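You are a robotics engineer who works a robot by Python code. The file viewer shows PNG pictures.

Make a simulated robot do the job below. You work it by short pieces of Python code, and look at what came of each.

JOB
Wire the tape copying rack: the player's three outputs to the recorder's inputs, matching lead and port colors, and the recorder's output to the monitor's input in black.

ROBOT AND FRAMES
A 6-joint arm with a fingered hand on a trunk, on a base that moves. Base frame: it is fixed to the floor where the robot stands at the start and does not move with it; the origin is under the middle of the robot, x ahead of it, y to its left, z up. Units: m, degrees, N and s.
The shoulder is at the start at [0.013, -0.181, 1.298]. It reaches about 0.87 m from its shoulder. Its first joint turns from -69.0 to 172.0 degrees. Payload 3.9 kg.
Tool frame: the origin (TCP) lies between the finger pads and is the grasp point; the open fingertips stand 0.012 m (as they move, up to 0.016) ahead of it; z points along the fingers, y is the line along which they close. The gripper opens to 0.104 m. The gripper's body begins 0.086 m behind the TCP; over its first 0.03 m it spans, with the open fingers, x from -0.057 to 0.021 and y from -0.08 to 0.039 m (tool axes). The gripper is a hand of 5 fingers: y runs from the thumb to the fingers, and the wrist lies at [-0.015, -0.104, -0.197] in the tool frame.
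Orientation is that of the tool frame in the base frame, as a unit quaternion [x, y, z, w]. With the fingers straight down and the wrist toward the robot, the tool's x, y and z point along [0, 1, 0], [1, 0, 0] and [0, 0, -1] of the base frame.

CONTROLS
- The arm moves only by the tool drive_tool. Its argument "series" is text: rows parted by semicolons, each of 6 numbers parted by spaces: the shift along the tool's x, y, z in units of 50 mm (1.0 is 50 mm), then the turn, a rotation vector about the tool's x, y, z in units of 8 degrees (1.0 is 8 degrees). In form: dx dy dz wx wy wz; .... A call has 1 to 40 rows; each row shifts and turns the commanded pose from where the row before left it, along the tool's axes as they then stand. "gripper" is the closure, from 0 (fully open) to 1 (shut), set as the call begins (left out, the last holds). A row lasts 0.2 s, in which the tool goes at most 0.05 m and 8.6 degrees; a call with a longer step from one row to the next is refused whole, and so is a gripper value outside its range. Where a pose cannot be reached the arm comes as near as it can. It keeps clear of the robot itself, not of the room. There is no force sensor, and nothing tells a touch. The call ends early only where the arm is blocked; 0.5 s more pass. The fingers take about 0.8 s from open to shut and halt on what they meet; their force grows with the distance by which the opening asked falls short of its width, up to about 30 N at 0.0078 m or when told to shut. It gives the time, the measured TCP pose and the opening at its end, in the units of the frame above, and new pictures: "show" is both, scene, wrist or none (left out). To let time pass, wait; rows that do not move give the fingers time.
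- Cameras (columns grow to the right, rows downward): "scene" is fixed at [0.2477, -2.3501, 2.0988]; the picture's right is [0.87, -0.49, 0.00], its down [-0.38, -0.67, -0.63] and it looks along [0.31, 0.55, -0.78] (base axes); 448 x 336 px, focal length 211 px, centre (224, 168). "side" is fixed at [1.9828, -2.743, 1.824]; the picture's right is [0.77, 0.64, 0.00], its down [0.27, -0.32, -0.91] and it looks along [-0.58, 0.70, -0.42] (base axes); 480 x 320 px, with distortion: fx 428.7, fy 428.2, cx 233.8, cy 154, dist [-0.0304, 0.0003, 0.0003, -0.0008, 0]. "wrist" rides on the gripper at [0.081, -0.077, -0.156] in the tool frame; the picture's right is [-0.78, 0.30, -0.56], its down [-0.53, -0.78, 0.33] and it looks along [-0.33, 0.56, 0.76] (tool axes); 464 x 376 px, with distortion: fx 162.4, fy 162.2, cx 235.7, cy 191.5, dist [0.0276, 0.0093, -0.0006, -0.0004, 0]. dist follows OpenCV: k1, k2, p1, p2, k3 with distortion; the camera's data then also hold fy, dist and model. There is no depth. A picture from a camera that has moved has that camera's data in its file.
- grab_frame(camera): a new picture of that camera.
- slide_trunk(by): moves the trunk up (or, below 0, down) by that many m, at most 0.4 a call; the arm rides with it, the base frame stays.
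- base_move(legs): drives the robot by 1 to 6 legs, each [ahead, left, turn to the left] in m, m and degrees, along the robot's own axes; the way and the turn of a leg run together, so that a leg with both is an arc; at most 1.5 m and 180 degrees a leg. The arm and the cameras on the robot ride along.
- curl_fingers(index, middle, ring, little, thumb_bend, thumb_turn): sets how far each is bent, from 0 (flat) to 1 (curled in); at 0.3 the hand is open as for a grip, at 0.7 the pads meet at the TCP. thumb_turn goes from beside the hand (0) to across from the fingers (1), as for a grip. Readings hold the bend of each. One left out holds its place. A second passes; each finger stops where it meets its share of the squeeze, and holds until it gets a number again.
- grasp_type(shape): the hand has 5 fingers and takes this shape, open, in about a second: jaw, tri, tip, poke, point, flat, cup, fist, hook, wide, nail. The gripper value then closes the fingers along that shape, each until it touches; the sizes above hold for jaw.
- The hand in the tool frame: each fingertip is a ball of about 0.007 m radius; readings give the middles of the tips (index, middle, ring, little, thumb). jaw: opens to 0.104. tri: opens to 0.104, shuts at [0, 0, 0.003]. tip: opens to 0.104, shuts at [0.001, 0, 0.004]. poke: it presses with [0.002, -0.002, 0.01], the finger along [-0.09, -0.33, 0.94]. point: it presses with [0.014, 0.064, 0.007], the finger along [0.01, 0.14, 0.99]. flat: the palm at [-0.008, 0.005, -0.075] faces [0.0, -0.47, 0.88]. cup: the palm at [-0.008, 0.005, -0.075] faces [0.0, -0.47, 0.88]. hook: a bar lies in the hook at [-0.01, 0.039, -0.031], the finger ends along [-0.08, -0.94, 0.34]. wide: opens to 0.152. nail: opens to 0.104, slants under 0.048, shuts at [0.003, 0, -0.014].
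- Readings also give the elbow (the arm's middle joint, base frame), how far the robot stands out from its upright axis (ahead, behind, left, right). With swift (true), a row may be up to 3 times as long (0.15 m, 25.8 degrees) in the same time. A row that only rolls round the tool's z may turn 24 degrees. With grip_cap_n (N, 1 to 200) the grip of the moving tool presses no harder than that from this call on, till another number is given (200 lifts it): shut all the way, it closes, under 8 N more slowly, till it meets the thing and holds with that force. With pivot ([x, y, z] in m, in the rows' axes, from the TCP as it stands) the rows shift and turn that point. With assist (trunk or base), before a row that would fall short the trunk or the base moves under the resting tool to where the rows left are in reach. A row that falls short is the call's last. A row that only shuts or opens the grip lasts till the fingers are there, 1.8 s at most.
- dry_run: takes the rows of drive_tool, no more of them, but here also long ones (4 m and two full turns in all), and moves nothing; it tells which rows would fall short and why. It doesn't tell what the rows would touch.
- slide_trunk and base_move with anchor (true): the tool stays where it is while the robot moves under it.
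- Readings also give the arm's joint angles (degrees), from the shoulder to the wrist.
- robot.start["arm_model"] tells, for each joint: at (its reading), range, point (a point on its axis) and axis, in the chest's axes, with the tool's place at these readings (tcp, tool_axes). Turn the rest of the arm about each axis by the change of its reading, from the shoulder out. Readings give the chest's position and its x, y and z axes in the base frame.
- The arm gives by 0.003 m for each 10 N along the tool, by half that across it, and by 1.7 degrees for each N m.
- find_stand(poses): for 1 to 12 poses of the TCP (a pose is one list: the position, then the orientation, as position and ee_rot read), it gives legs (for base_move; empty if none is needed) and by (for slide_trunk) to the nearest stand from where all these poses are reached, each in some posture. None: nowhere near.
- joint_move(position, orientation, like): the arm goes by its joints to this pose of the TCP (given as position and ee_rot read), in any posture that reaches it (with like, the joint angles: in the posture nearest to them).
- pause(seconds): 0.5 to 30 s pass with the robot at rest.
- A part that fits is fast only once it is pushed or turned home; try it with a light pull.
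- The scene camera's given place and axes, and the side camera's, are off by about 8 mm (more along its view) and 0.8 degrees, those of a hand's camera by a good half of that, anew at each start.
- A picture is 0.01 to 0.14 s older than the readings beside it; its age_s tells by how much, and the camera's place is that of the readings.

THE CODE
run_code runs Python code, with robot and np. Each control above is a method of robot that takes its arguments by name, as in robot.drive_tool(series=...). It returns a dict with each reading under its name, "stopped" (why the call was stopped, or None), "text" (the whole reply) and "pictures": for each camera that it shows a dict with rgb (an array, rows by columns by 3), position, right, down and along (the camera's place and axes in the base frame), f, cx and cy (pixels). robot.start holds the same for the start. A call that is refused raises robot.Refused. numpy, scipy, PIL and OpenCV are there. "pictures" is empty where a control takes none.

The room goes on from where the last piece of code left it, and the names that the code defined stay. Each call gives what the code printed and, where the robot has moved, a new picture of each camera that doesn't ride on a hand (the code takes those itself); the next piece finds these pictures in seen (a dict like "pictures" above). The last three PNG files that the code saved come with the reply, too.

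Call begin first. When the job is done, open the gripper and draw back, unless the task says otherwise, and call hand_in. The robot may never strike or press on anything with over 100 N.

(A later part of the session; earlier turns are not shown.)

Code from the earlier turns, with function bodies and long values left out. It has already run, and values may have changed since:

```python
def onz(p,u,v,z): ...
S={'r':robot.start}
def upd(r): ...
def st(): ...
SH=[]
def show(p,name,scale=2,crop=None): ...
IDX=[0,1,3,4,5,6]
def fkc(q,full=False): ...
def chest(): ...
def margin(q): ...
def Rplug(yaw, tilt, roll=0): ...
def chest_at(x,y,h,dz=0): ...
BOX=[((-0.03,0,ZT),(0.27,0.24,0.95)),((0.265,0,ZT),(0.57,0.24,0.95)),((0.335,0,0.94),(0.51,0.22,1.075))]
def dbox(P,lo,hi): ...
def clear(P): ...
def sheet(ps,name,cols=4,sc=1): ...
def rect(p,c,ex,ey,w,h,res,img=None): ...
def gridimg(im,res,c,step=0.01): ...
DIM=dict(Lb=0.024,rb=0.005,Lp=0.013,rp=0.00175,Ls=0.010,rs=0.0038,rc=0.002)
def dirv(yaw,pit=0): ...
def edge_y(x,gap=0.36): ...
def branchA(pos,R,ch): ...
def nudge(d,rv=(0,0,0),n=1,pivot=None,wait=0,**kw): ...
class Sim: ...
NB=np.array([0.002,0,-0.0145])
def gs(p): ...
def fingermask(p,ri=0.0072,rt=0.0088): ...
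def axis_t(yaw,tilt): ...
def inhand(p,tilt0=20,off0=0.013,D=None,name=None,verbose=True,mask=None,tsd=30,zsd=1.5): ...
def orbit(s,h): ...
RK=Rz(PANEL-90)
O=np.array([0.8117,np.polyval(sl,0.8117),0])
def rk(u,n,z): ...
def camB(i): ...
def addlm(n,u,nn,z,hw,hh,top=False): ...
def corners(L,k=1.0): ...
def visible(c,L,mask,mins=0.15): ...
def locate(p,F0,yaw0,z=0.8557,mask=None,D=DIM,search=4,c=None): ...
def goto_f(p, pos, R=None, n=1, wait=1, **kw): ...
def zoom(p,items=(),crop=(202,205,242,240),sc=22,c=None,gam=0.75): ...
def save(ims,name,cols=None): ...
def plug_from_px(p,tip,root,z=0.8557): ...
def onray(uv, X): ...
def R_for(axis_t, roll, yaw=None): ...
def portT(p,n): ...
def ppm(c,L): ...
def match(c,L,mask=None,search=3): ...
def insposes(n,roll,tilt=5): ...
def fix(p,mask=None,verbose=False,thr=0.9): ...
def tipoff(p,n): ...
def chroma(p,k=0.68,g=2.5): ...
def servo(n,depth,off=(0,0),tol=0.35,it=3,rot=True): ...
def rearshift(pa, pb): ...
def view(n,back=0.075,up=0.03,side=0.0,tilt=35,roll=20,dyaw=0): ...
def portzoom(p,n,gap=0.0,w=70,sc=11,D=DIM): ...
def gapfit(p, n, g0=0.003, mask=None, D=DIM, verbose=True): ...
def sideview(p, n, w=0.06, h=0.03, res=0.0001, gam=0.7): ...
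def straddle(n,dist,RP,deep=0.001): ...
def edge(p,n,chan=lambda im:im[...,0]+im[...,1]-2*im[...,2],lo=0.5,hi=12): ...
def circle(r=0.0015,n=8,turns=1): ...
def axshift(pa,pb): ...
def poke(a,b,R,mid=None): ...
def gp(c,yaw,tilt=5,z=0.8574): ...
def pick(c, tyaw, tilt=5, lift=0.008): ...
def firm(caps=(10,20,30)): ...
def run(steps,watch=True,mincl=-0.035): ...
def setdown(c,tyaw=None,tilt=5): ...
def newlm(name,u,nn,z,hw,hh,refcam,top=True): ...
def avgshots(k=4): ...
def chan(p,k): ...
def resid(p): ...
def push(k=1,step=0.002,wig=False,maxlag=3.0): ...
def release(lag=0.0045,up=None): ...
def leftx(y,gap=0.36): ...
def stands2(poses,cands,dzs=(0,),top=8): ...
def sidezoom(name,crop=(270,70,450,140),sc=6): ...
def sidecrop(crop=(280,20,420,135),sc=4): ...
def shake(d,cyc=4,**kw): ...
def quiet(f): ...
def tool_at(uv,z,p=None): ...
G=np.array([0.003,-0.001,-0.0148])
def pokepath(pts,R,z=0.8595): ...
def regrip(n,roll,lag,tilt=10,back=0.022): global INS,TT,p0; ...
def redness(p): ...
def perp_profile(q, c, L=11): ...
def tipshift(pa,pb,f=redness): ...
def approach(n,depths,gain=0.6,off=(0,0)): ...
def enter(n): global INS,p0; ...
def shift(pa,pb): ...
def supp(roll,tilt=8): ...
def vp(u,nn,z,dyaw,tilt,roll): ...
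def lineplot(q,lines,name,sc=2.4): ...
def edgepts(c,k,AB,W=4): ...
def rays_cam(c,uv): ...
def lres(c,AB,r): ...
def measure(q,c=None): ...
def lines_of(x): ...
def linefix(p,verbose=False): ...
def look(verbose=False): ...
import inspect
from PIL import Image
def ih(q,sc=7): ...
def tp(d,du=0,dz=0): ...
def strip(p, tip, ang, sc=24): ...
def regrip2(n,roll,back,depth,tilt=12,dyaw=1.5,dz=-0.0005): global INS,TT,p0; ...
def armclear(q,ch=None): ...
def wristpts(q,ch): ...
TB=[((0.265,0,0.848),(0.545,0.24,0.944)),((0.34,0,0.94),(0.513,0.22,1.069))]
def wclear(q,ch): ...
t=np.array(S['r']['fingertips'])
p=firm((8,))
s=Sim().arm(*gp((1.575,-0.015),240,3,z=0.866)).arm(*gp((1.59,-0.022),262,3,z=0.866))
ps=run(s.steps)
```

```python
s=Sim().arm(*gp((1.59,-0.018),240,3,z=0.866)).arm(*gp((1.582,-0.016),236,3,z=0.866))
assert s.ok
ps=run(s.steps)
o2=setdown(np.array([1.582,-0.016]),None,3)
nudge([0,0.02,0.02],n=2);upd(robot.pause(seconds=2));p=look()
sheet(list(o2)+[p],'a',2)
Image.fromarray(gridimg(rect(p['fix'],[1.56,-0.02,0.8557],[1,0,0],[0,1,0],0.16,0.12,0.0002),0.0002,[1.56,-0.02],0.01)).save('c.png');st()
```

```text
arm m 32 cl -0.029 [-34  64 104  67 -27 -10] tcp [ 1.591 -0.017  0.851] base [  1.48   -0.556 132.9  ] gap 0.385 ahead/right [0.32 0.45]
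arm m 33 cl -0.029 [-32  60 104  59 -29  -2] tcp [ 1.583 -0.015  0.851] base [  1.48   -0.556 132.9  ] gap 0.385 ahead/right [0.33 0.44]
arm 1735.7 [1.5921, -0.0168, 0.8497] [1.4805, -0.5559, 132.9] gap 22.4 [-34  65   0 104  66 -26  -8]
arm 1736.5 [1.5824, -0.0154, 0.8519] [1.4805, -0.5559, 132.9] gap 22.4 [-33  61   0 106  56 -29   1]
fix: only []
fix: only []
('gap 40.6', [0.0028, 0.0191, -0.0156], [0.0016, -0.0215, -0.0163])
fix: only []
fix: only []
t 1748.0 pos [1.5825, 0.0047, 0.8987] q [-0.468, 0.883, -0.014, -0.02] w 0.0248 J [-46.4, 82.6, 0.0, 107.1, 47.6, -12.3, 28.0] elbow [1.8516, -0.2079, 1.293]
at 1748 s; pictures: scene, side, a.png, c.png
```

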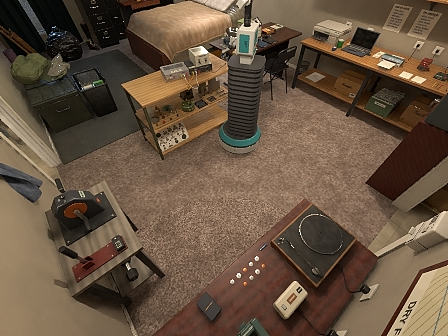

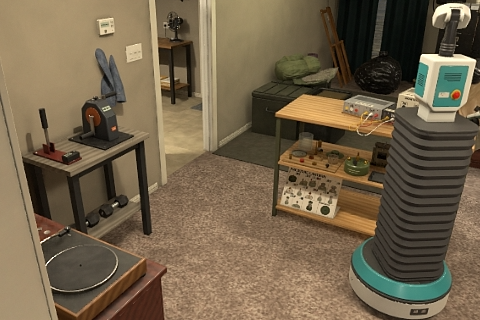

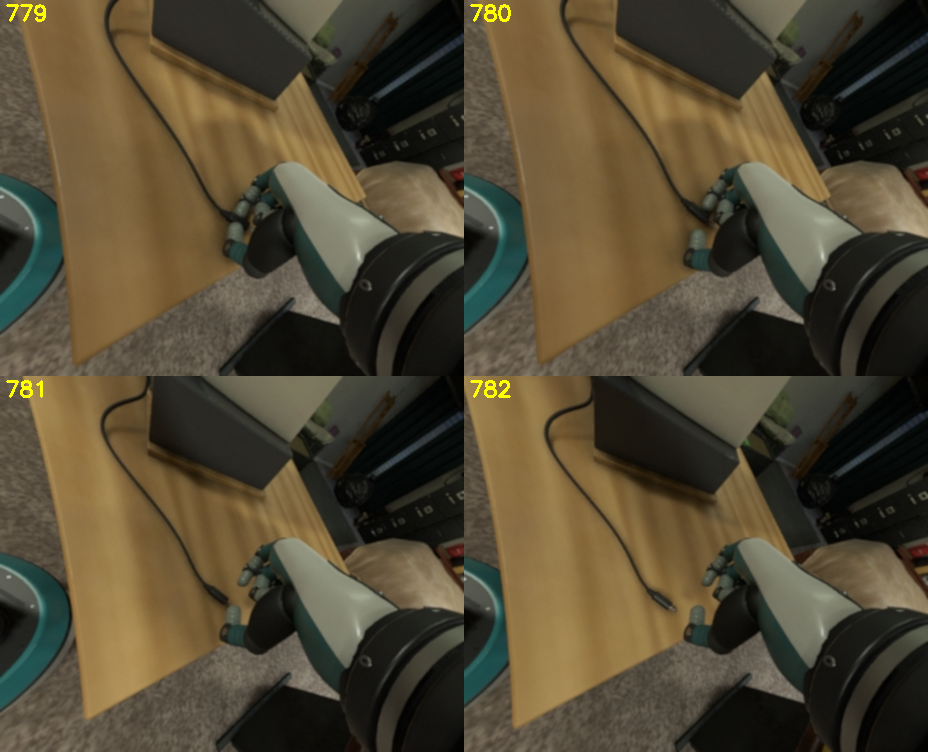

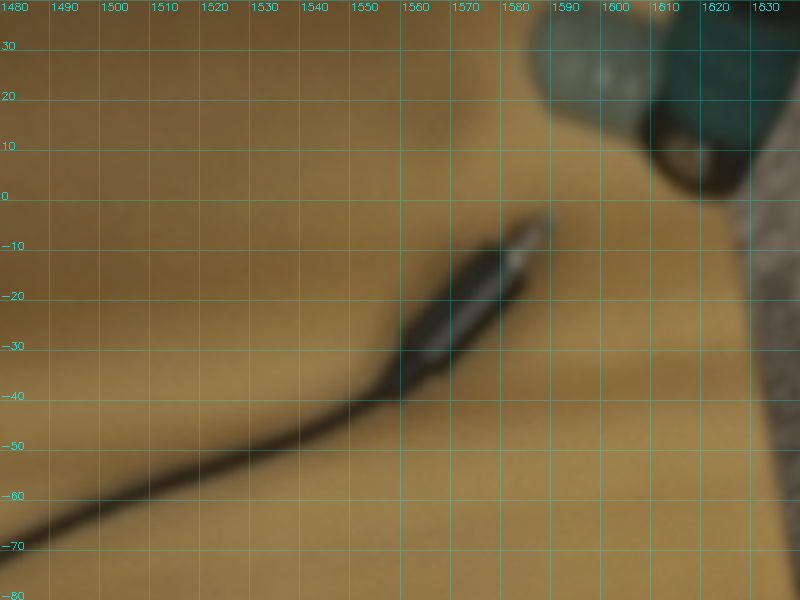

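```python
xy=(1.5706,-0.0242);yw=50;res=[]
for bx in (1.08,1.12,1.16,1.2,1.24):
  for g in (0.38,0.41):
    for h in (120,128,135,142):
      b=(bx,round(edge_y(bx,g),3),h);ch=chest_at(*b,0.05);qs=[]
      for z in (0.8555,0.90):
        R_=Rplug(yw,7.5,1.5);qs.append(branchA(np.r_[xy,z]-R_@NB,R_,ch))
      if any(q is None for q in qs): continue
      res.append((round(min(min(margin(q),q[3]-15) for q in qs)),b,[np.round(q[IDX]).astype(int).tolist() for q in qs],wclear(qs[0],ch)))
res.sort(key=lambda t:-t[0])
for r_ in res[:10]: print(r_)
```

```text
(18, (1.16, np.float64(-0.636), 135), [[5, 51, 45, 30, -91, 146], [-7, 59, 60, 43, -97, 153]], [0.038, 0.036])
(17, (1.08, np.float64(-0.619), 142), [[-18, 60, 39, 53, -77, 144], [-45, 74, 58, 77, -71, 155]], [0.038, 0.036])
(17, (1.12, np.float64(-0.612), 128), [[12, 47, 41, 20, -90, 140], [2, 54, 57, 31, -98, 145]], [0.039, 0.035])
(17, (1.12, np.float64(-0.643), 142), [[-6, 57, 35, 43, -81, 143], [-30, 69, 56, 65, -81, 155]], [0.038, 0.035])
(15, (1.08, np.float64(-0.619), 135), [[6, 54, 30, 31, -80, 136], [-16, 64, 53, 51, -86, 148]], [0.04, 0.035])
(15, (1.16, np.float64(-0.636), 128), [[24, 42, 32, 11, -89, 139], [14, 48, 50, 20, -100, 142]], [0.039, 0.035])
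(14, (1.12, np.float64(-0.612), 135), [[-8, 56, 51, 40, -88, 149], [-23, 67, 65, 56, -88, 158]], [0.038, 0.036])
(13, (1.2, np.float64(-0.629), 135), [[1, 50, 55, 31, -97, 153], [-8, 58, 68, 43, -101, 159]], [0.038, 0.036])
(12, (1.16, np.float64(-0.605), 128), [[7, 46, 54, 22, -97, 147], [0, 53, 66, 31, -103, 151]], [0.038, 0.036])
(12, (1.2, np.float64(-0.629), 120), [[35, 31, 29, -3, -91, 139], [29, 34, 46, 1, -103, 138]], [0.039, 0.035])
at 1748 s; pictures: none, as the robot has not moved
```

```python
s=Sim().base(1.45,-0.62,126,True).arm(*gp((1.58,-0.01),215,4,z=0.94)).base(1.31,-0.67,118,True).arm(*gp((1.58,-0.02),160,5,z=0.94)).arm(*gp((1.58,-0.02),110,6,z=0.93)).base(1.18,-0.66,126,True).arm(*gp((1.58,-0.022),78,7,z=0.92)).base(1.15,-0.637,134,True)
R_=Rplug(50,7.5,1.5);s.arm(np.r_[xy,0.89]-R_@NB,R_)
print(s.ok)
```

```text
anch m 28 cl 0.019 [ -1  52  89  70 -55 -26] tcp [1.582 0.005 0.899] base [  1.45  -0.62 126.  ] gap 0.443 ahead/right [0.43 0.47]
arm m 42 cl 0.021 [-13  57 102  51 -47  15] tcp [ 1.581 -0.009  0.925] base [  1.45  -0.62 126.  ] gap 0.443 ahead/right [0.42 0.46]
anch m 43 cl 0.045 [ 10  53  75  69 -57 -23] tcp [ 1.581 -0.009  0.925] base [  1.31  -0.67 118.  ] gap 0.469 ahead/right [0.46 0.55]
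arm m 51 cl 0.045 [  2  43  90  17 -64  55] tcp [ 1.581 -0.02   0.925] base [  1.31  -0.67 118.  ] gap 0.469 ahead/right [0.45 0.54]
arm m 26 cl 0.035 [ 19  27  74 -11 -89  92] tcp [ 1.58  -0.02   0.915] base [  1.31  -0.67 118.  ] gap 0.469 ahead/right [0.45 0.54]
anch m 26 cl 0.035 [-17  63  82  26 -74 113] tcp [ 1.58  -0.02   0.915] base [  1.18  -0.66 126.  ] gap 0.437 ahead/right [0.28 0.7 ]
arm m 21 cl 0.025 [  8  48  64  14 -94 123] tcp [ 1.58  -0.022  0.905] base [  1.18  -0.66 126.  ] gap 0.437 ahead/right [0.28 0.7 ]
anchor FAIL at 1.0
False
at 1748 s; pictures: none, as the robot has not moved
```

```python
R_=Rplug(50,7.5,1.5)
s=Sim().base(1.45,-0.62,126,True).arm(*gp((1.58,-0.01),215,4,z=0.94)).base(1.31,-0.67,118,True).arm(*gp((1.58,-0.02),160,5,z=0.94)).arm(*gp((1.58,-0.02),110,6,z=0.93)).base(1.18,-0.66,126,True).arm(*gp((1.578,-0.022),80,7,z=0.91)).arm(*gp((1.575,-0.022),60,7,z=0.895)).base(1.15,-0.637,133,True).arm(np.r_[xy,0.885]-R_@NB,R_)
print(s.ok)
if s.ok:
    ps=run(s.steps[:7],watch=False);Image.fromarray(sidecrop((400,50,480,150),9)).save('b.png');show(ps[-1],'a')
    q=np.array(S['r']['joint angles']);print(wclear(q,chest()))
```

```text
anch m 28 cl 0.019 [ -1  52  89  70 -55 -26] tcp [1.582 0.005 0.899] base [  1.45  -0.62 126.  ] gap 0.443 ahead/right [0.43 0.47]
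arm m 42 cl 0.021 [-13  57 102  51 -47  15] tcp [ 1.581 -0.009  0.925] base [  1.45  -0.62 126.  ] gap 0.443 ahead/right [0.42 0.46]
anch m 43 cl 0.045 [ 10  53  75  69 -57 -23] tcp [ 1.581 -0.009  0.925] base [  1.31  -0.67 118.  ] gap 0.469 ahead/right [0.46 0.55]
arm m 51 cl 0.045 [  2  43  90  17 -64  55] tcp [ 1.581 -0.02   0.925] base [  1.31  -0.67 118.  ] gap 0.469 ahead/right [0.45 0.54]
arm m 26 cl 0.035 [ 19  27  74 -11 -89  92] tcp [ 1.58  -0.02   0.915] base [  1.31  -0.67 118.  ] gap 0.469 ahead/right [0.45 0.54]
anch m 26 cl 0.035 [-17  63  82  26 -74 113] tcp [ 1.58  -0.02   0.915] base [  1.18  -0.66 126.  ] gap 0.437 ahead/right [0.28 0.7 ]
arm m 23 cl 0.015 [  7  48  64  13 -92 121] tcp [ 1.578 -0.022  0.895] base [  1.18  -0.66 126.  ] gap 0.437 ahead/right [0.28 0.7 ]
arm m 20 cl 0.0 [ 25  42  40   5 -94 130] tcp [ 1.575 -0.022  0.88 ] base [  1.18  -0.66 126.  ] gap 0.437 ahead/right [0.28 0.69]
anch m 19 cl 0.0 [ -6  57  60  34 -94 143] tcp [ 1.575 -0.022  0.88 ] base [  1.15   -0.637 133.   ] gap 0.41 ahead/right [0.16 0.73]
arm m 19 cl -0.01 [  3  54  52  32 -96 147] tcp [ 1.57  -0.024  0.87 ] base [  1.15   -0.637 133.   ] gap 0.41 ahead/right [0.16 0.73]
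True
base 1750.9 [1.5814, 0.0068, 0.8989] [1.453, -0.6182, 126.1] gap 41.1 [ -1  52   0  89  70 -55 -25]
arm 1752.4 [1.5816, -0.0113, 0.926] [1.4531, -0.6181, 126.1] gap 41.1 [-13  58   0 104  49 -48  17]
base 1756.1 [1.5805, -0.0087, 0.9248] [1.3061, -0.67, 118.1] gap 41.1 [ 10  53   0  76  69 -57 -22]
arm 1758.9 [1.5811, -0.0225, 0.9263] [1.3062, -0.67, 118.1] gap 41.1 [  1  44   0  90  18 -64  56]
arm 1762.3 [1.5804, -0.0188, 0.9149] [1.3062, -0.67, 118.1] gap 41.1 [ 19  27   0  74 -11 -89  91]
base 1765.6 [1.581, -0.0197, 0.9141] [1.1813, -0.6524, 125.8] gap 41.1 [-16  62   0  83  25 -75 113]
arm 1767.3 [1.5771, -0.0217, 0.8954] [1.1814, -0.6524, 125.7] gap 41.1 [  8  48   0  65  13 -94 122]
[0.081, 0.04]
at 1767 s; pictures: scene, side, b.png, a.png
```

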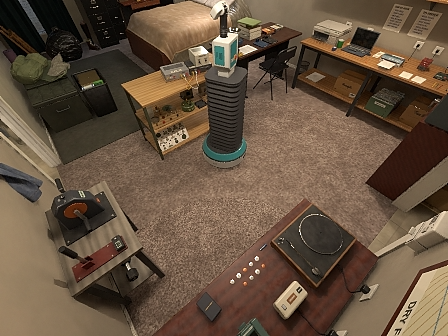

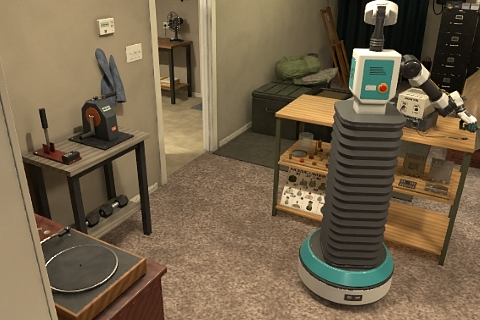

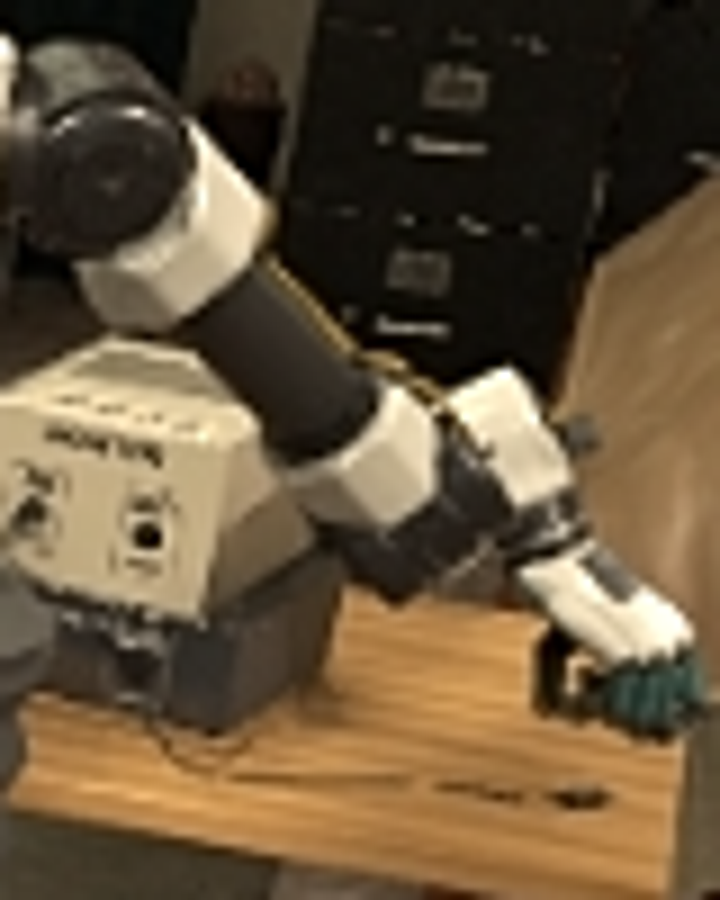

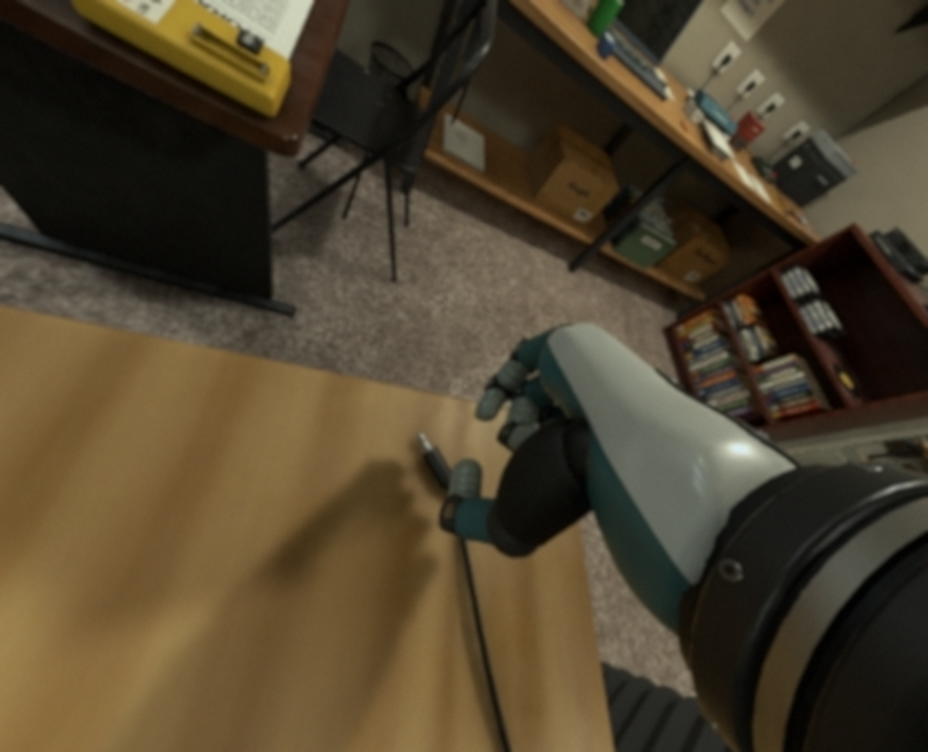

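```python
upd(robot.drive_tool(series='0 0 0 0 0 0',gripper=0.78,grip_cap_n=5))
for k in s.steps[7:]:
    run([k],watch=False);print(wclear(np.array(S['r']['joint angles']),chest()))
p=look()
Image.fromarray(gridimg(rect(p['fix'],[1.575,-0.02,0.8557],[1,0,0],[0,1,0],0.10,0.09,0.0001),0.0001,[1.575,-0.02],0.005)).save('c.png');show(p,'a');Image.fromarray(sidecrop((400,50,480,150),9)).save('b.png')
```

```text
arm 1769.6 [1.5735, -0.0207, 0.8807] [1.1814, -0.6524, 125.8] gap 39.6 [ 24  41   0  44   4 -96 131]
[0.062, 0.029]
base 1771.4 [1.5762, -0.0233, 0.8796] [1.1512, -0.6408, 133.1] gap 39.6 [ -3  56   0  59  32 -95 143]
[0.064, 0.034]
arm 1772.3 [1.5693, -0.0244, 0.8695] [1.1513, -0.6408, 133.0] gap 39.6 [  5  53   0  50  30 -96 146]
[0.06, 0.033]
fix: only []
at 1773 s; pictures: scene, side, c.png, a.png, b.png
```

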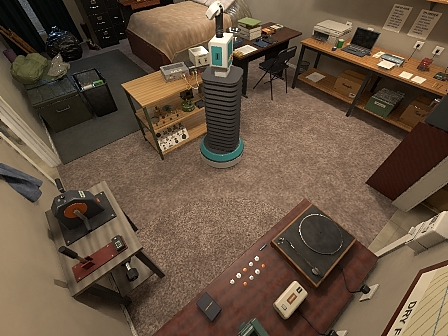

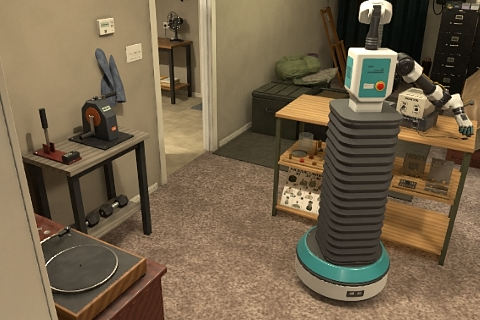

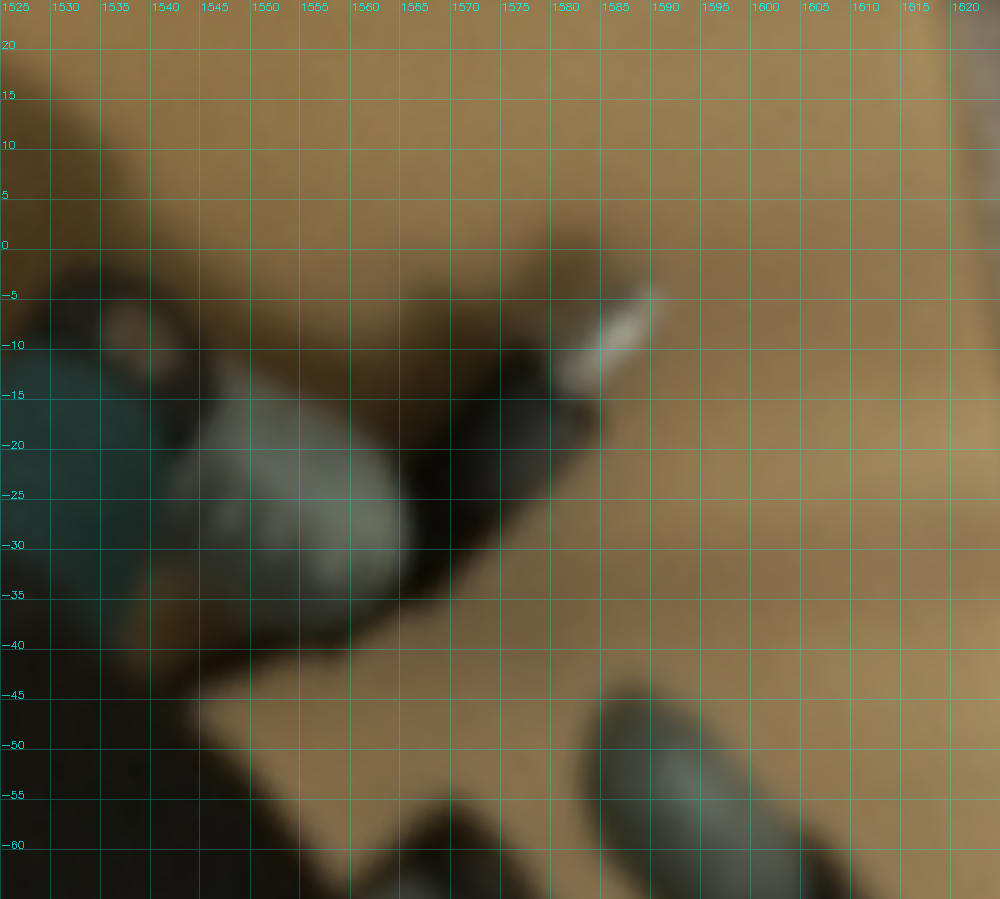

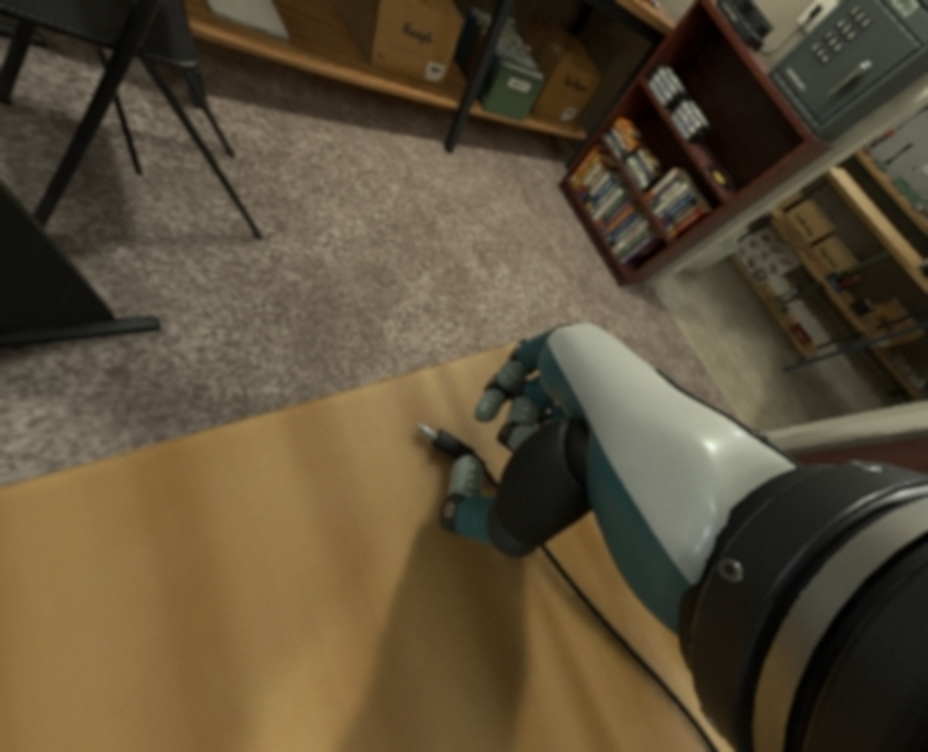

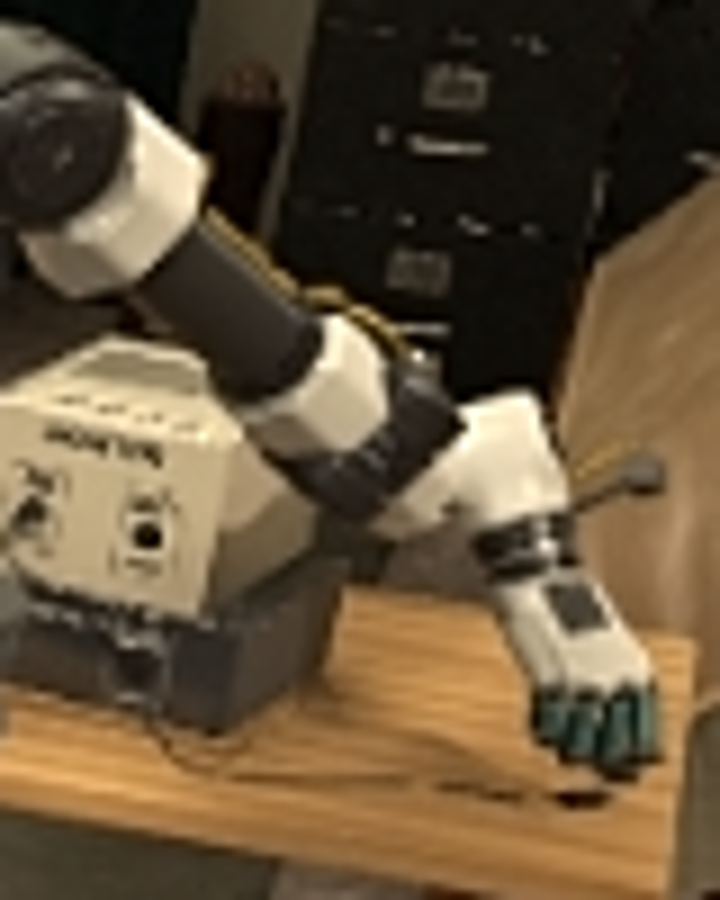

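```python
F=np.array([1.5815,-0.0137]);yaw=46.3
c=F-dirv(np.radians(yaw))[:2]*0.0165
o=pick(c,49.5,tilt=7.5)
print(wclear(np.array(S['r']['joint angles']),chest()))
p1=firm((10,));p=firm((14,))
a_=axis_t(np.radians(0),np.radians(8));TT=tool_at((214.0,209.5),-0.0087)
save([zoom(q,[(TT-a_*DIM['Lp'],a_)],crop=(205,195,258,240),sc=10) for q in list(o)+[p1,p]],'c',3);show(p,'a');st()
```

```text
fix: only []
hover err [-1.1  2.4 -0.3]
('gap 22.2', [0.0045, 0.0087, -0.0136], [0.003, -0.0133, -0.0161])
('gap 22.1', [0.0029, 0.0092, -0.0133], [0.0026, -0.0129, -0.0145])
[0.042, 0.031]
10 ('gap 21.6', [0.0033, 0.0088, -0.0138], [0.0018, -0.0126, -0.0162])
14 ('gap 21.6', [0.0041, 0.0081, -0.0127], [0.0018, -0.0133, -0.015])
t 1779.6 pos [1.5709, -0.0256, 0.8514] q [0.906, 0.419, 0.06, -0.026] w 0.0049 J [11.7, 49.6, 0.0, 41.2, 22.6, -93.7, 142.8] elbow [1.411, -0.2882, 1.1417]
at 1780 s; pictures: scene, side, c.png, a.png
```

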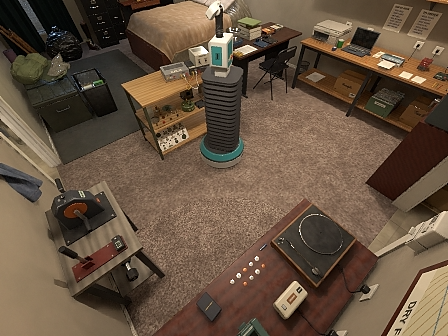

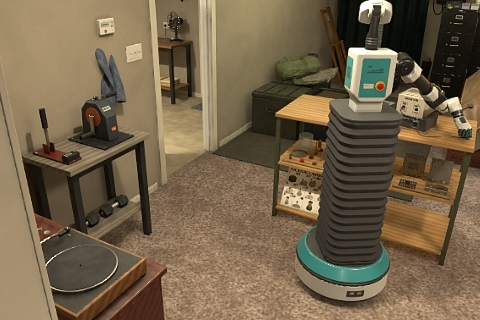

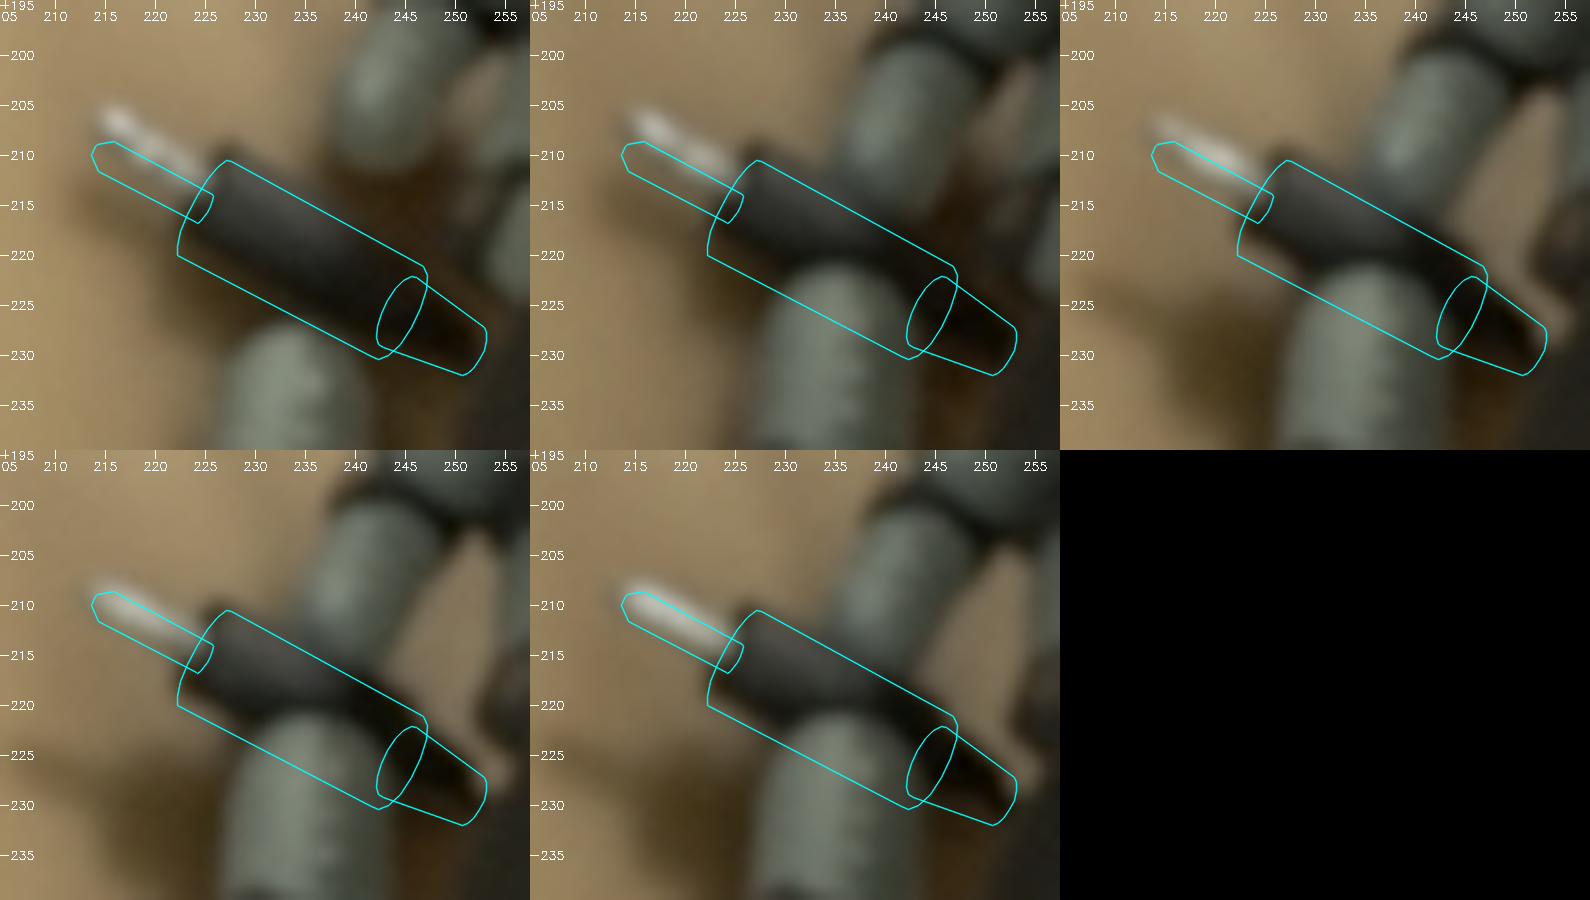

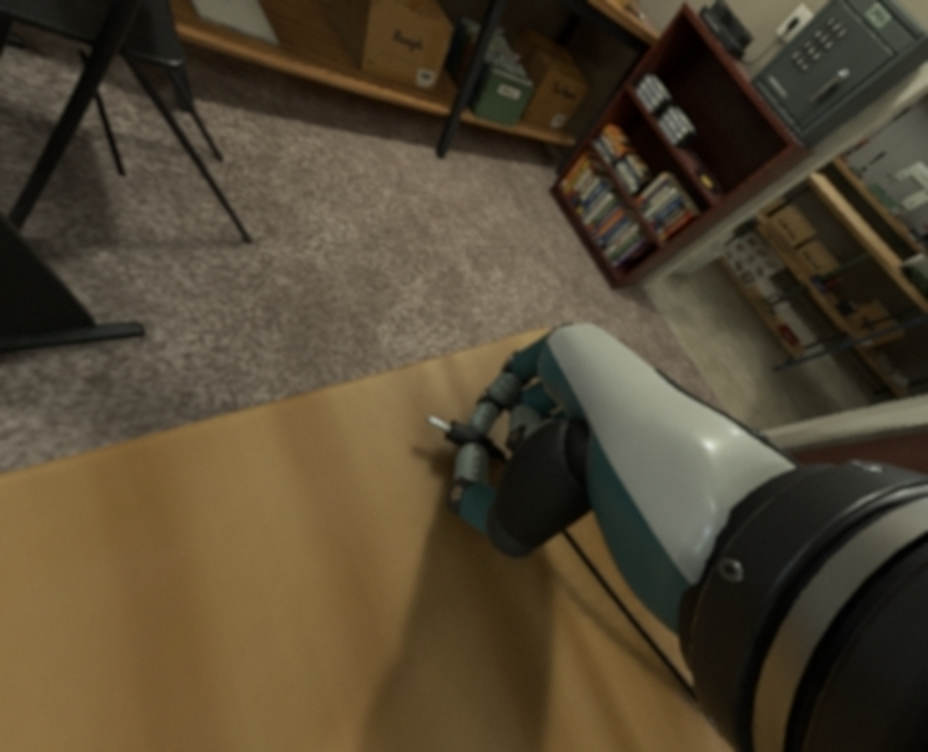

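```python
n='rO';roll=54
a_=axis_t(np.radians(0),np.radians(8));TT=tool_at((213.6,208.7),-0.0087);RI=R_for(a_,roll);print(TT)
res=[]
for dz in (0,0.05):
 for bx in (0.82,0.87,0.92,0.97):
  for g in (0.40,0.44):
    for h in (95,100,106):
      b=(bx,round(float(edge_y(bx,g)),3),h);ch=chest_at(*b,dz)
      qs=[branchA(*ps_,ch) for ps_ in (tp(0.0135),vp(0.4768,-0.016,0.896,1.5,11,roll),tp(-0.05))]
      if any(q is None for q in qs): continue
      res.append((round(min(min(margin(q),q[3]-15,85-q[1]) for q in qs)),dz,b,[np.round(q[IDX]).astype(int).tolist() for q in qs],wclear(qs[0],ch),wclear(qs[1],ch)))
res.sort(key=lambda t:-t[0])
for r_ in res[:14]: print(r_)
ch=chest_at(0.924,-0.663,100.5,0);print('rehearsed',wclear(branchA(*vp(0.4768,-0.016,0.896,0,9,55),ch),ch))
```

```text
[ 0.0321 -0.0027 -0.0087]
(33, 0.05, (0.92, -0.707, 106), [[31, 39, 49, 51, -82, 89], [27, 40, 53, 52, -80, 92], [7, 48, 76, 64, -79, 103]], [0.109, 0.017], [0.11, 0.026])
(33, 0.05, (0.97, -0.658, 106), [[10, 42, 78, 57, -82, 107], [8, 42, 81, 56, -80, 109], [-8, 52, 96, 65, -73, 117]], [0.109, 0.033], [0.108, 0.039])
(31, 0.05, (0.97, -0.698, 106), [[23, 37, 64, 50, -84, 100], [20, 37, 67, 51, -82, 102], [4, 45, 86, 59, -80, 111]], [0.11, 0.026], [0.111, 0.034])
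(29, 0.05, (0.92, -0.666, 100), [[26, 35, 60, 48, -86, 92], [24, 36, 64, 49, -84, 94], [7, 43, 82, 59, -83, 103]], [0.109, 0.02], [0.111, 0.027])
(29, 0.05, (0.92, -0.666, 106), [[15, 45, 68, 60, -81, 98], [12, 46, 71, 60, -79, 100], [-7, 56, 87, 71, -71, 109]], [0.11, 0.025], [0.111, 0.032])
(28, 0.05, (0.87, -0.675, 106), [[25, 46, 50, 58, -81, 86], [21, 46, 55, 61, -79, 89], [-2, 57, 76, 74, -72, 99]], [0.109, 0.015], [0.11, 0.023])
(27, 0, (0.92, -0.707, 106), [[27, 43, 61, 55, -88, 96], [24, 44, 65, 56, -86, 99], [4, 55, 84, 70, -80, 109]], [0.109, 0.023], [0.111, 0.031])
(27, 0.05, (0.97, -0.658, 100), [[21, 32, 72, 46, -88, 100], [19, 32, 75, 46, -86, 102], [4, 39, 91, 54, -85, 110]], [0.11, 0.026], [0.111, 0.034])
(27, 0.05, (0.97, -0.698, 100), [[33, 28, 56, 41, -86, 94], [30, 29, 60, 41, -85, 96], [15, 34, 80, 49, -88, 104]], [0.109, 0.021], [0.111, 0.028])
(26, 0, (0.97, -0.698, 106), [[21, 41, 74, 54, -89, 106], [19, 42, 76, 55, -87, 108], [1, 52, 93, 66, -81, 117]], [0.109, 0.031], [0.109, 0.039])
(26, 0.05, (0.92, -0.666, 95), [[35, 28, 53, 40, -87, 87], [32, 28, 57, 42, -86, 90], [16, 35, 78, 50, -89, 98]], [0.109, 0.016], [0.111, 0.023])
(25, 0, (0.87, -0.675, 100), [[33, 41, 54, 51, -90, 88], [30, 41, 59, 53, -88, 90], [10, 52, 79, 67, -85, 101]], [0.109, 0.017], [0.111, 0.024])
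(24, 0, (0.87, -0.715, 106), [[40, 44, 39, 50, -86, 82], [35, 45, 46, 53, -85, 86], [10, 56, 72, 71, -82, 99]], [0.109, 0.013], [0.111, 0.02])
(24, 0, (0.92, -0.707, 100), [[38, 34, 52, 43, -90, 90], [35, 34, 56, 45, -89, 93], [18, 42, 79, 57, -91, 103]], [0.109, 0.018], [0.111, 0.025])
rehearsed [0.109, 0.029]
at 1780 s; pictures: none, as the robot has not moved
```

```python
def gq(x,y,z,yaw,tilt,rl):
    R_=Rplug(yaw,tilt,rl);return np.array([x,y,z])-R_@G,R_
s=Sim()
chk=[]
def add(f,*a,**k):
    f(*a,**k)
    if s.ok: print('      wclear',wclear(s.q,s.ch()))
add(s.arm,*gq(1.57,-0.035,0.89,62,8,12))
add(s.base,1.18,-0.68,122,True)
add(s.arm,*gq(1.55,-0.07,0.93,75,10,28))
add(s.base,1.16,-0.78,110,True)
add(s.arm,*gq(1.48,-0.17,0.97,86,12,40))
add(s.base,1.10,-0.82,104,True)
add(s.arm,*gq(1.43,-0.24,0.97,86,12,45))
add(s.base,0.96,-0.85,104)
add(s.arm,*vp(0.477,-0.18,0.94,0,10,52))
print(s.ok)
```

```text
arm m 15 cl -0.027 [-33  73  75  62 -72 157] tcp [ 1.568 -0.035  0.875] base [  1.151  -0.641 133.1  ] gap 0.414 ahead/right [0.16 0.72]
      wclear [0.099, 0.069]
anch m 19 cl -0.005 [ 24  41  48  13 -90 129] tcp [ 1.568 -0.035  0.875] base [  1.18  -0.68 122.  ] gap 0.457 ahead/right [0.34 0.67]
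      wclear [0.092, 0.064]
arm m 24 cl -0.002 [-15  67  86  56 -75 142] tcp [ 1.544 -0.069  0.916] base [  1.18  -0.68 122.  ] gap 0.457 ahead/right [0.33 0.63]
      wclear [0.169, 0.118]
anchor FAIL at 0.9
False
at 1780 s; pictures: none, as the robot has not moved
```

```python
s=Sim()
add(s.arm,*gq(1.572,-0.03,0.875,56,8,5))
add(s.base,1.20,-0.68,122,True)
add(s.arm,*gq(1.56,-0.05,0.90,68,9,18))
add(s.base,1.22,-0.70,110,True)
add(s.arm,*gq(1.53,-0.10,0.94,80,10,32))
add(s.base,1.15,-0.77,104,True)
add(s.arm,*gq(1.47,-0.18,0.97,86,12,42))
add(s.base,1.03,-0.83,104)
add(s.base,0.97,-0.85,104)
add(s.arm,*vp(0.477,-0.18,0.94,0,10,52))
print(s.ok)
s2=Sim();s2.__dict__.update(s.__dict__);s2.steps=list(s.steps)
s2.base(0.97,-0.77,104).arm(*tp(-0.075,0,0.025)).base(0.97,-0.70,104,True).arm(*tp(-0.05,0,0.012)).base(0.97,-0.665,104,True).arm(*tp(-0.03)).arm(*tp(0.0135))
```

```text
arm m 22 cl -0.028 [ -8  57  61  40 -89 149] tcp [ 1.571 -0.031  0.86 ] base [  1.151  -0.641 133.1  ] gap 0.414 ahead/right [0.16 0.72]
      wclear [0.062, 0.045]
anch m 16 cl -0.02 [ 43  34  18  -5 -82 132] tcp [ 1.571 -0.031  0.86 ] base [  1.2   -0.68 122.  ] gap 0.46 ahead/right [0.35 0.66]
      wclear [0.062, 0.044]
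arm m 22 cl -0.018 [ 10  46  69  26 -92 134] tcp [ 1.556 -0.049  0.885] base [  1.2   -0.68 122.  ] gap 0.46 ahead/right [0.35 0.64]
      wclear [0.112, 0.077]
anch m 22 cl 0.005 [ 38  25  44  -1 -87 120] tcp [ 1.556 -0.049  0.885] base [  1.22  -0.7  110.  ] gap 0.483 ahead/right [0.5  0.54]
      wclear [0.111, 0.081]
arm m 18 cl 0.008 [ 17  36  83  27 -96 120] tcp [ 1.523 -0.099  0.927] base [  1.22  -0.7  110.  ] gap 0.483 ahead/right [0.46 0.49]
      wclear [0.18, 0.123]
anch m 19 cl 0.047 [ 51  27  32  11 -79  97] tcp [ 1.523 -0.099  0.927] base [  1.15  -0.77 104.  ] gap 0.541 ahead/right [0.56 0.52]
      wclear [0.175, 0.125]
arm m 19 cl 0.049 [ 21  36  84  37 -96 113] tcp [ 1.461 -0.179  0.958] base [  1.15  -0.77 104.  ] gap 0.541 ahead/right [0.5  0.44]
      wclear [0.243, 0.173]
base m 19 cl 0.079 [ 21  36  84  37 -96 113] tcp [ 1.341 -0.239  0.958] base [  1.03  -0.83 104.  ] gap 0.58 ahead/right [0.5  0.44]
      wclear [0.263, 0.195]
base m 19 cl 0.089 [ 21  36  84  37 -96 113] tcp [ 1.281 -0.259  0.958] base [  0.97  -0.85 104.  ] gap 0.59 ahead/right [0.5  0.44]
      wclear [0.267, 0.202]
arm m 20 cl 0.072 [ 19  37  79  49 -90 109] tcp [ 1.265 -0.266  0.93 ] base [  0.97  -0.85 104.  ] gap 0.59 ahead/right [0.5  0.43]
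      wclear [0.239, 0.196]
True
base m 25 cl 0.028 [ 19  37  79  49 -90 109] tcp [ 1.265 -0.186  0.93 ] base [  0.97  -0.77 104.  ] gap 0.511 ahead/right [0.5  0.43]
arm m 25 cl 0.026 [ 20  38  74  51 -89 105] tcp [ 1.272 -0.191  0.911] base [  0.97  -0.77 104.  ] gap 0.511 ahead/right [0.49 0.43]
anch m 27 cl 0.026 [  0  48  95  62 -81 116] tcp [ 1.272 -0.191  0.911] base [  0.97  -0.7  104.  ] gap 0.442 ahead/right [0.42 0.42]
arm m 31 cl 0.012 [  8  43  86  57 -84 110] tcp [ 1.274 -0.166  0.898] base [  0.97  -0.7  104.  ] gap 0.442 ahead/right [0.44 0.42]
anch m 31 cl 0.012 [ -2  48  95  62 -79 116] tcp [ 1.274 -0.166  0.898] base [  0.97   -0.665 104.   ] gap 0.407 ahead/right [0.41 0.42]
arm m 34 cl 0.0 [  4  43  88  58 -81 111] tcp [ 1.275 -0.146  0.886] base [  0.97   -0.665 104.   ] gap 0.407 ahead/right [0.43 0.42]
arm m 30 cl -0.013 [ 16  38  75  52 -85 104] tcp [ 1.278 -0.103  0.886] base [  0.97   -0.665 104.   ] gap 0.407 ahead/right [0.47 0.43]
at 1780 s; pictures: none, as the robot has not moved
```

```python
s=Sim()
s.arm(*gq(1.572,-0.03,0.875,56,8,5)).base(1.205,-0.665,123,True).arm(*gq(1.56,-0.05,0.90,68,9,18)).base(1.22,-0.70,110,True).arm(*gq(1.53,-0.10,0.94,80,10,32)).base(1.16,-0.76,104,True).arm(*gq(1.47,-0.18,0.97,86,12,42))
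assert s.ok
ps=run(s.steps);p=look(True);print(gs(p))
sheet([ps[2],ps[4],p],'a',3);Image.fromarray(sidecrop((390,60,480,160),8)).save('b.png')
Image.fromarray(zoom(p,[(TT-a_*DIM['Lp'],a_)],crop=(205,195,258,240),sc=10)).save('c.png')
```

```text
arm m 22 cl -0.028 [ -8  57  61  40 -89 149] tcp [ 1.571 -0.031  0.86 ] base [  1.151  -0.641 133.1  ] gap 0.414 ahead/right [0.16 0.72]
anch m 21 cl -0.02 [ 29  36  39   3 -92 135] tcp [ 1.571 -0.031  0.86 ] base [  1.205  -0.665 123.   ] gap 0.446 ahead/right [0.33 0.65]
arm m 19 cl -0.018 [  2  50  76  32 -92 140] tcp [ 1.556 -0.049  0.885] base [  1.205  -0.665 123.   ] gap 0.446 ahead/right [0.33 0.63]
anch m 21 cl 0.005 [ 38  25  44  -1 -87 120] tcp [ 1.556 -0.049  0.885] base [  1.22  -0.7  110.  ] gap 0.483 ahead/right [0.5  0.54]
arm m 18 cl 0.008 [ 17  36  83  27 -96 120] tcp [ 1.523 -0.099  0.927] base [  1.22  -0.7  110.  ] gap 0.483 ahead/right [0.46 0.49]
anch m 19 cl 0.047 [ 45  27  43  13 -84 100] tcp [ 1.523 -0.099  0.927] base [  1.16  -0.76 104.  ] gap 0.533 ahead/right [0.55 0.51]
arm m 18 cl 0.049 [ 19  36  88  37 -97 115] tcp [ 1.461 -0.179  0.958] base [  1.16  -0.76 104.  ] gap 0.533 ahead/right [0.49 0.43]
arm 1781.1 [1.571, -0.0317, 0.861] [1.1512, -0.6408, 133.1] gap 20.6 [ -9  58   0  62  41 -90 150]
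base 1783.3 [1.5736, -0.0318, 0.86] [1.2059, -0.666, 122.5] gap 20.6 [ 30  36   0  40   2 -93 135]
arm 1785.3 [1.5575, -0.0496, 0.8854] [1.2059, -0.666, 122.5] gap 20.6 [  4  49   0  76  30 -93 139]
base 1788.1 [1.5558, -0.0483, 0.8849] [1.2193, -0.7003, 110.2] gap 20.2 [ 39  25   0  45  -1 -88 120]
arm 1789.4 [1.5221, -0.1003, 0.9271] [1.2193, -0.7003, 110.2] gap 20.6 [ 17  37   0  84  27 -97 121]
base 1792.0 [1.5249, -0.0986, 0.9258] [1.1579, -0.7629, 103.9] gap 20.6 [ 45  27   0  43  12 -84 100]
arm 1793.7 [1.4597, -0.1815, 0.9591] [1.158, -0.7629, 103.9] gap 20.6 [ 19  36   0  89  37 -98 115]
fix: only []
('gap 20.8', [0.0041, 0.0081, -0.0127], [0.0028, -0.0125, -0.0149])
at 1794 s; pictures: scene, side, a.png, b.png, c.png
```

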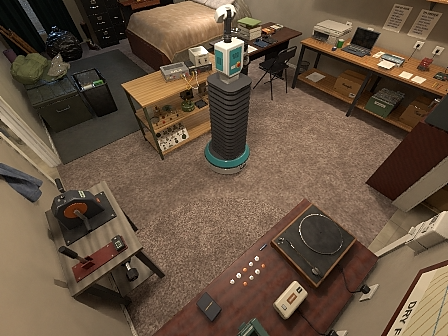

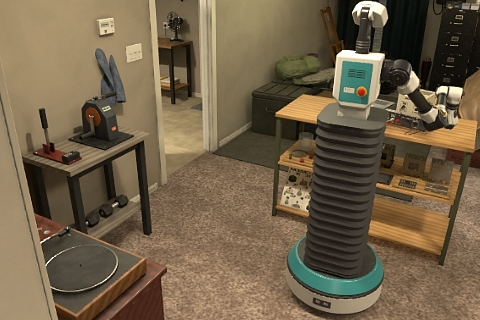

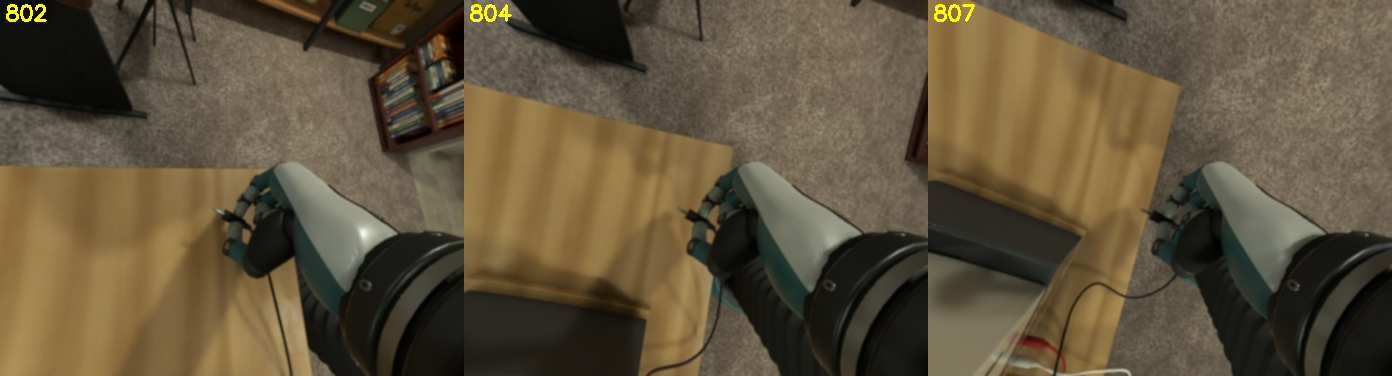

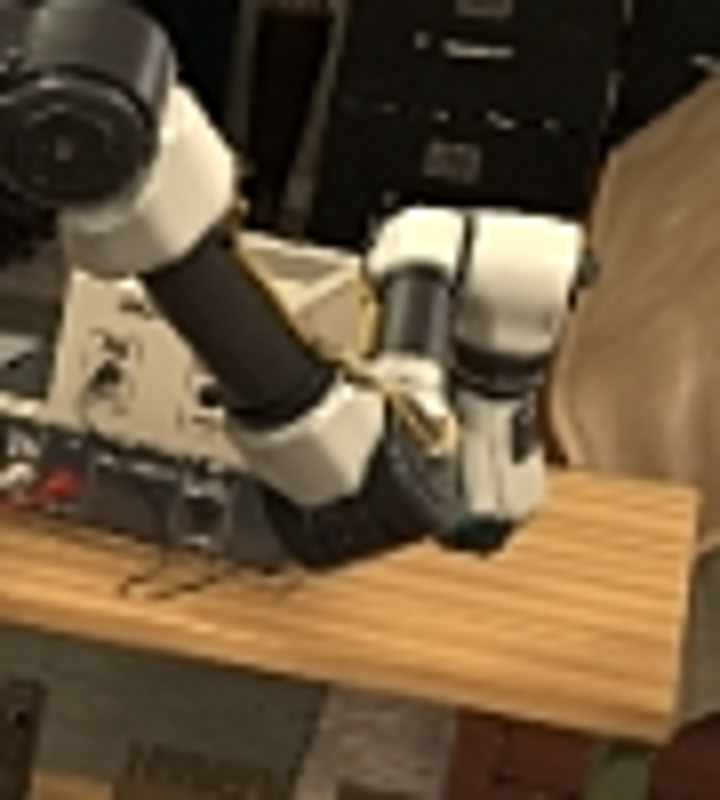

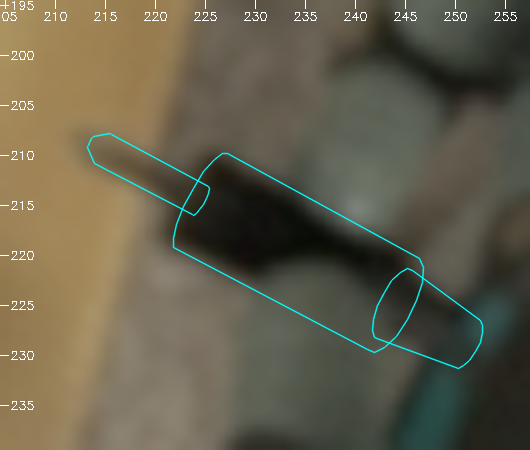

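```python
s=Sim().base(1.11,-0.85,104).base(1.03,-0.89,104).base(0.97,-0.90,104)
assert s.ok
ps=[];ims=[]
for k in s.steps:
    ps+=run([k]);ims.append(sidecrop((370,70,480,170),5))
sheet(ps,'a',3);save(ims,'b')
```

```text
base m 17 cl 0.086 [ 19  36  89  37 -98 115] tcp [ 1.411 -0.268  0.959] base [  1.11  -0.85 104.  ] gap 0.613 ahead/right [0.49 0.43]
base m 17 cl 0.117 [ 19  36  89  37 -98 115] tcp [ 1.331 -0.308  0.959] base [  1.03  -0.89 104.  ] gap 0.639 ahead/right [0.49 0.43]
base m 17 cl 0.133 [ 19  36  89  37 -98 115] tcp [ 1.271 -0.318  0.959] base [  0.97  -0.9  104.  ] gap 0.639 ahead/right [0.49 0.43]
base 1795.9 [1.4094, -0.2698, 0.9616] [1.1125, -0.8492, 104.1] gap 20.6 [ 19  36   0  89  37 -98 115]
base 1797.8 [1.3289, -0.3097, 0.9586] [1.0276, -0.8869, 104.1] gap 20.6 [ 19  36   0  89  37 -98 115]
base 1799.5 [1.27, -0.3232, 0.9593] [0.9682, -0.9031, 104.0] gap 20.6 [ 19  36   0  89  37 -98 115]
at 1800 s; pictures: scene, side, a.png, b.png
```

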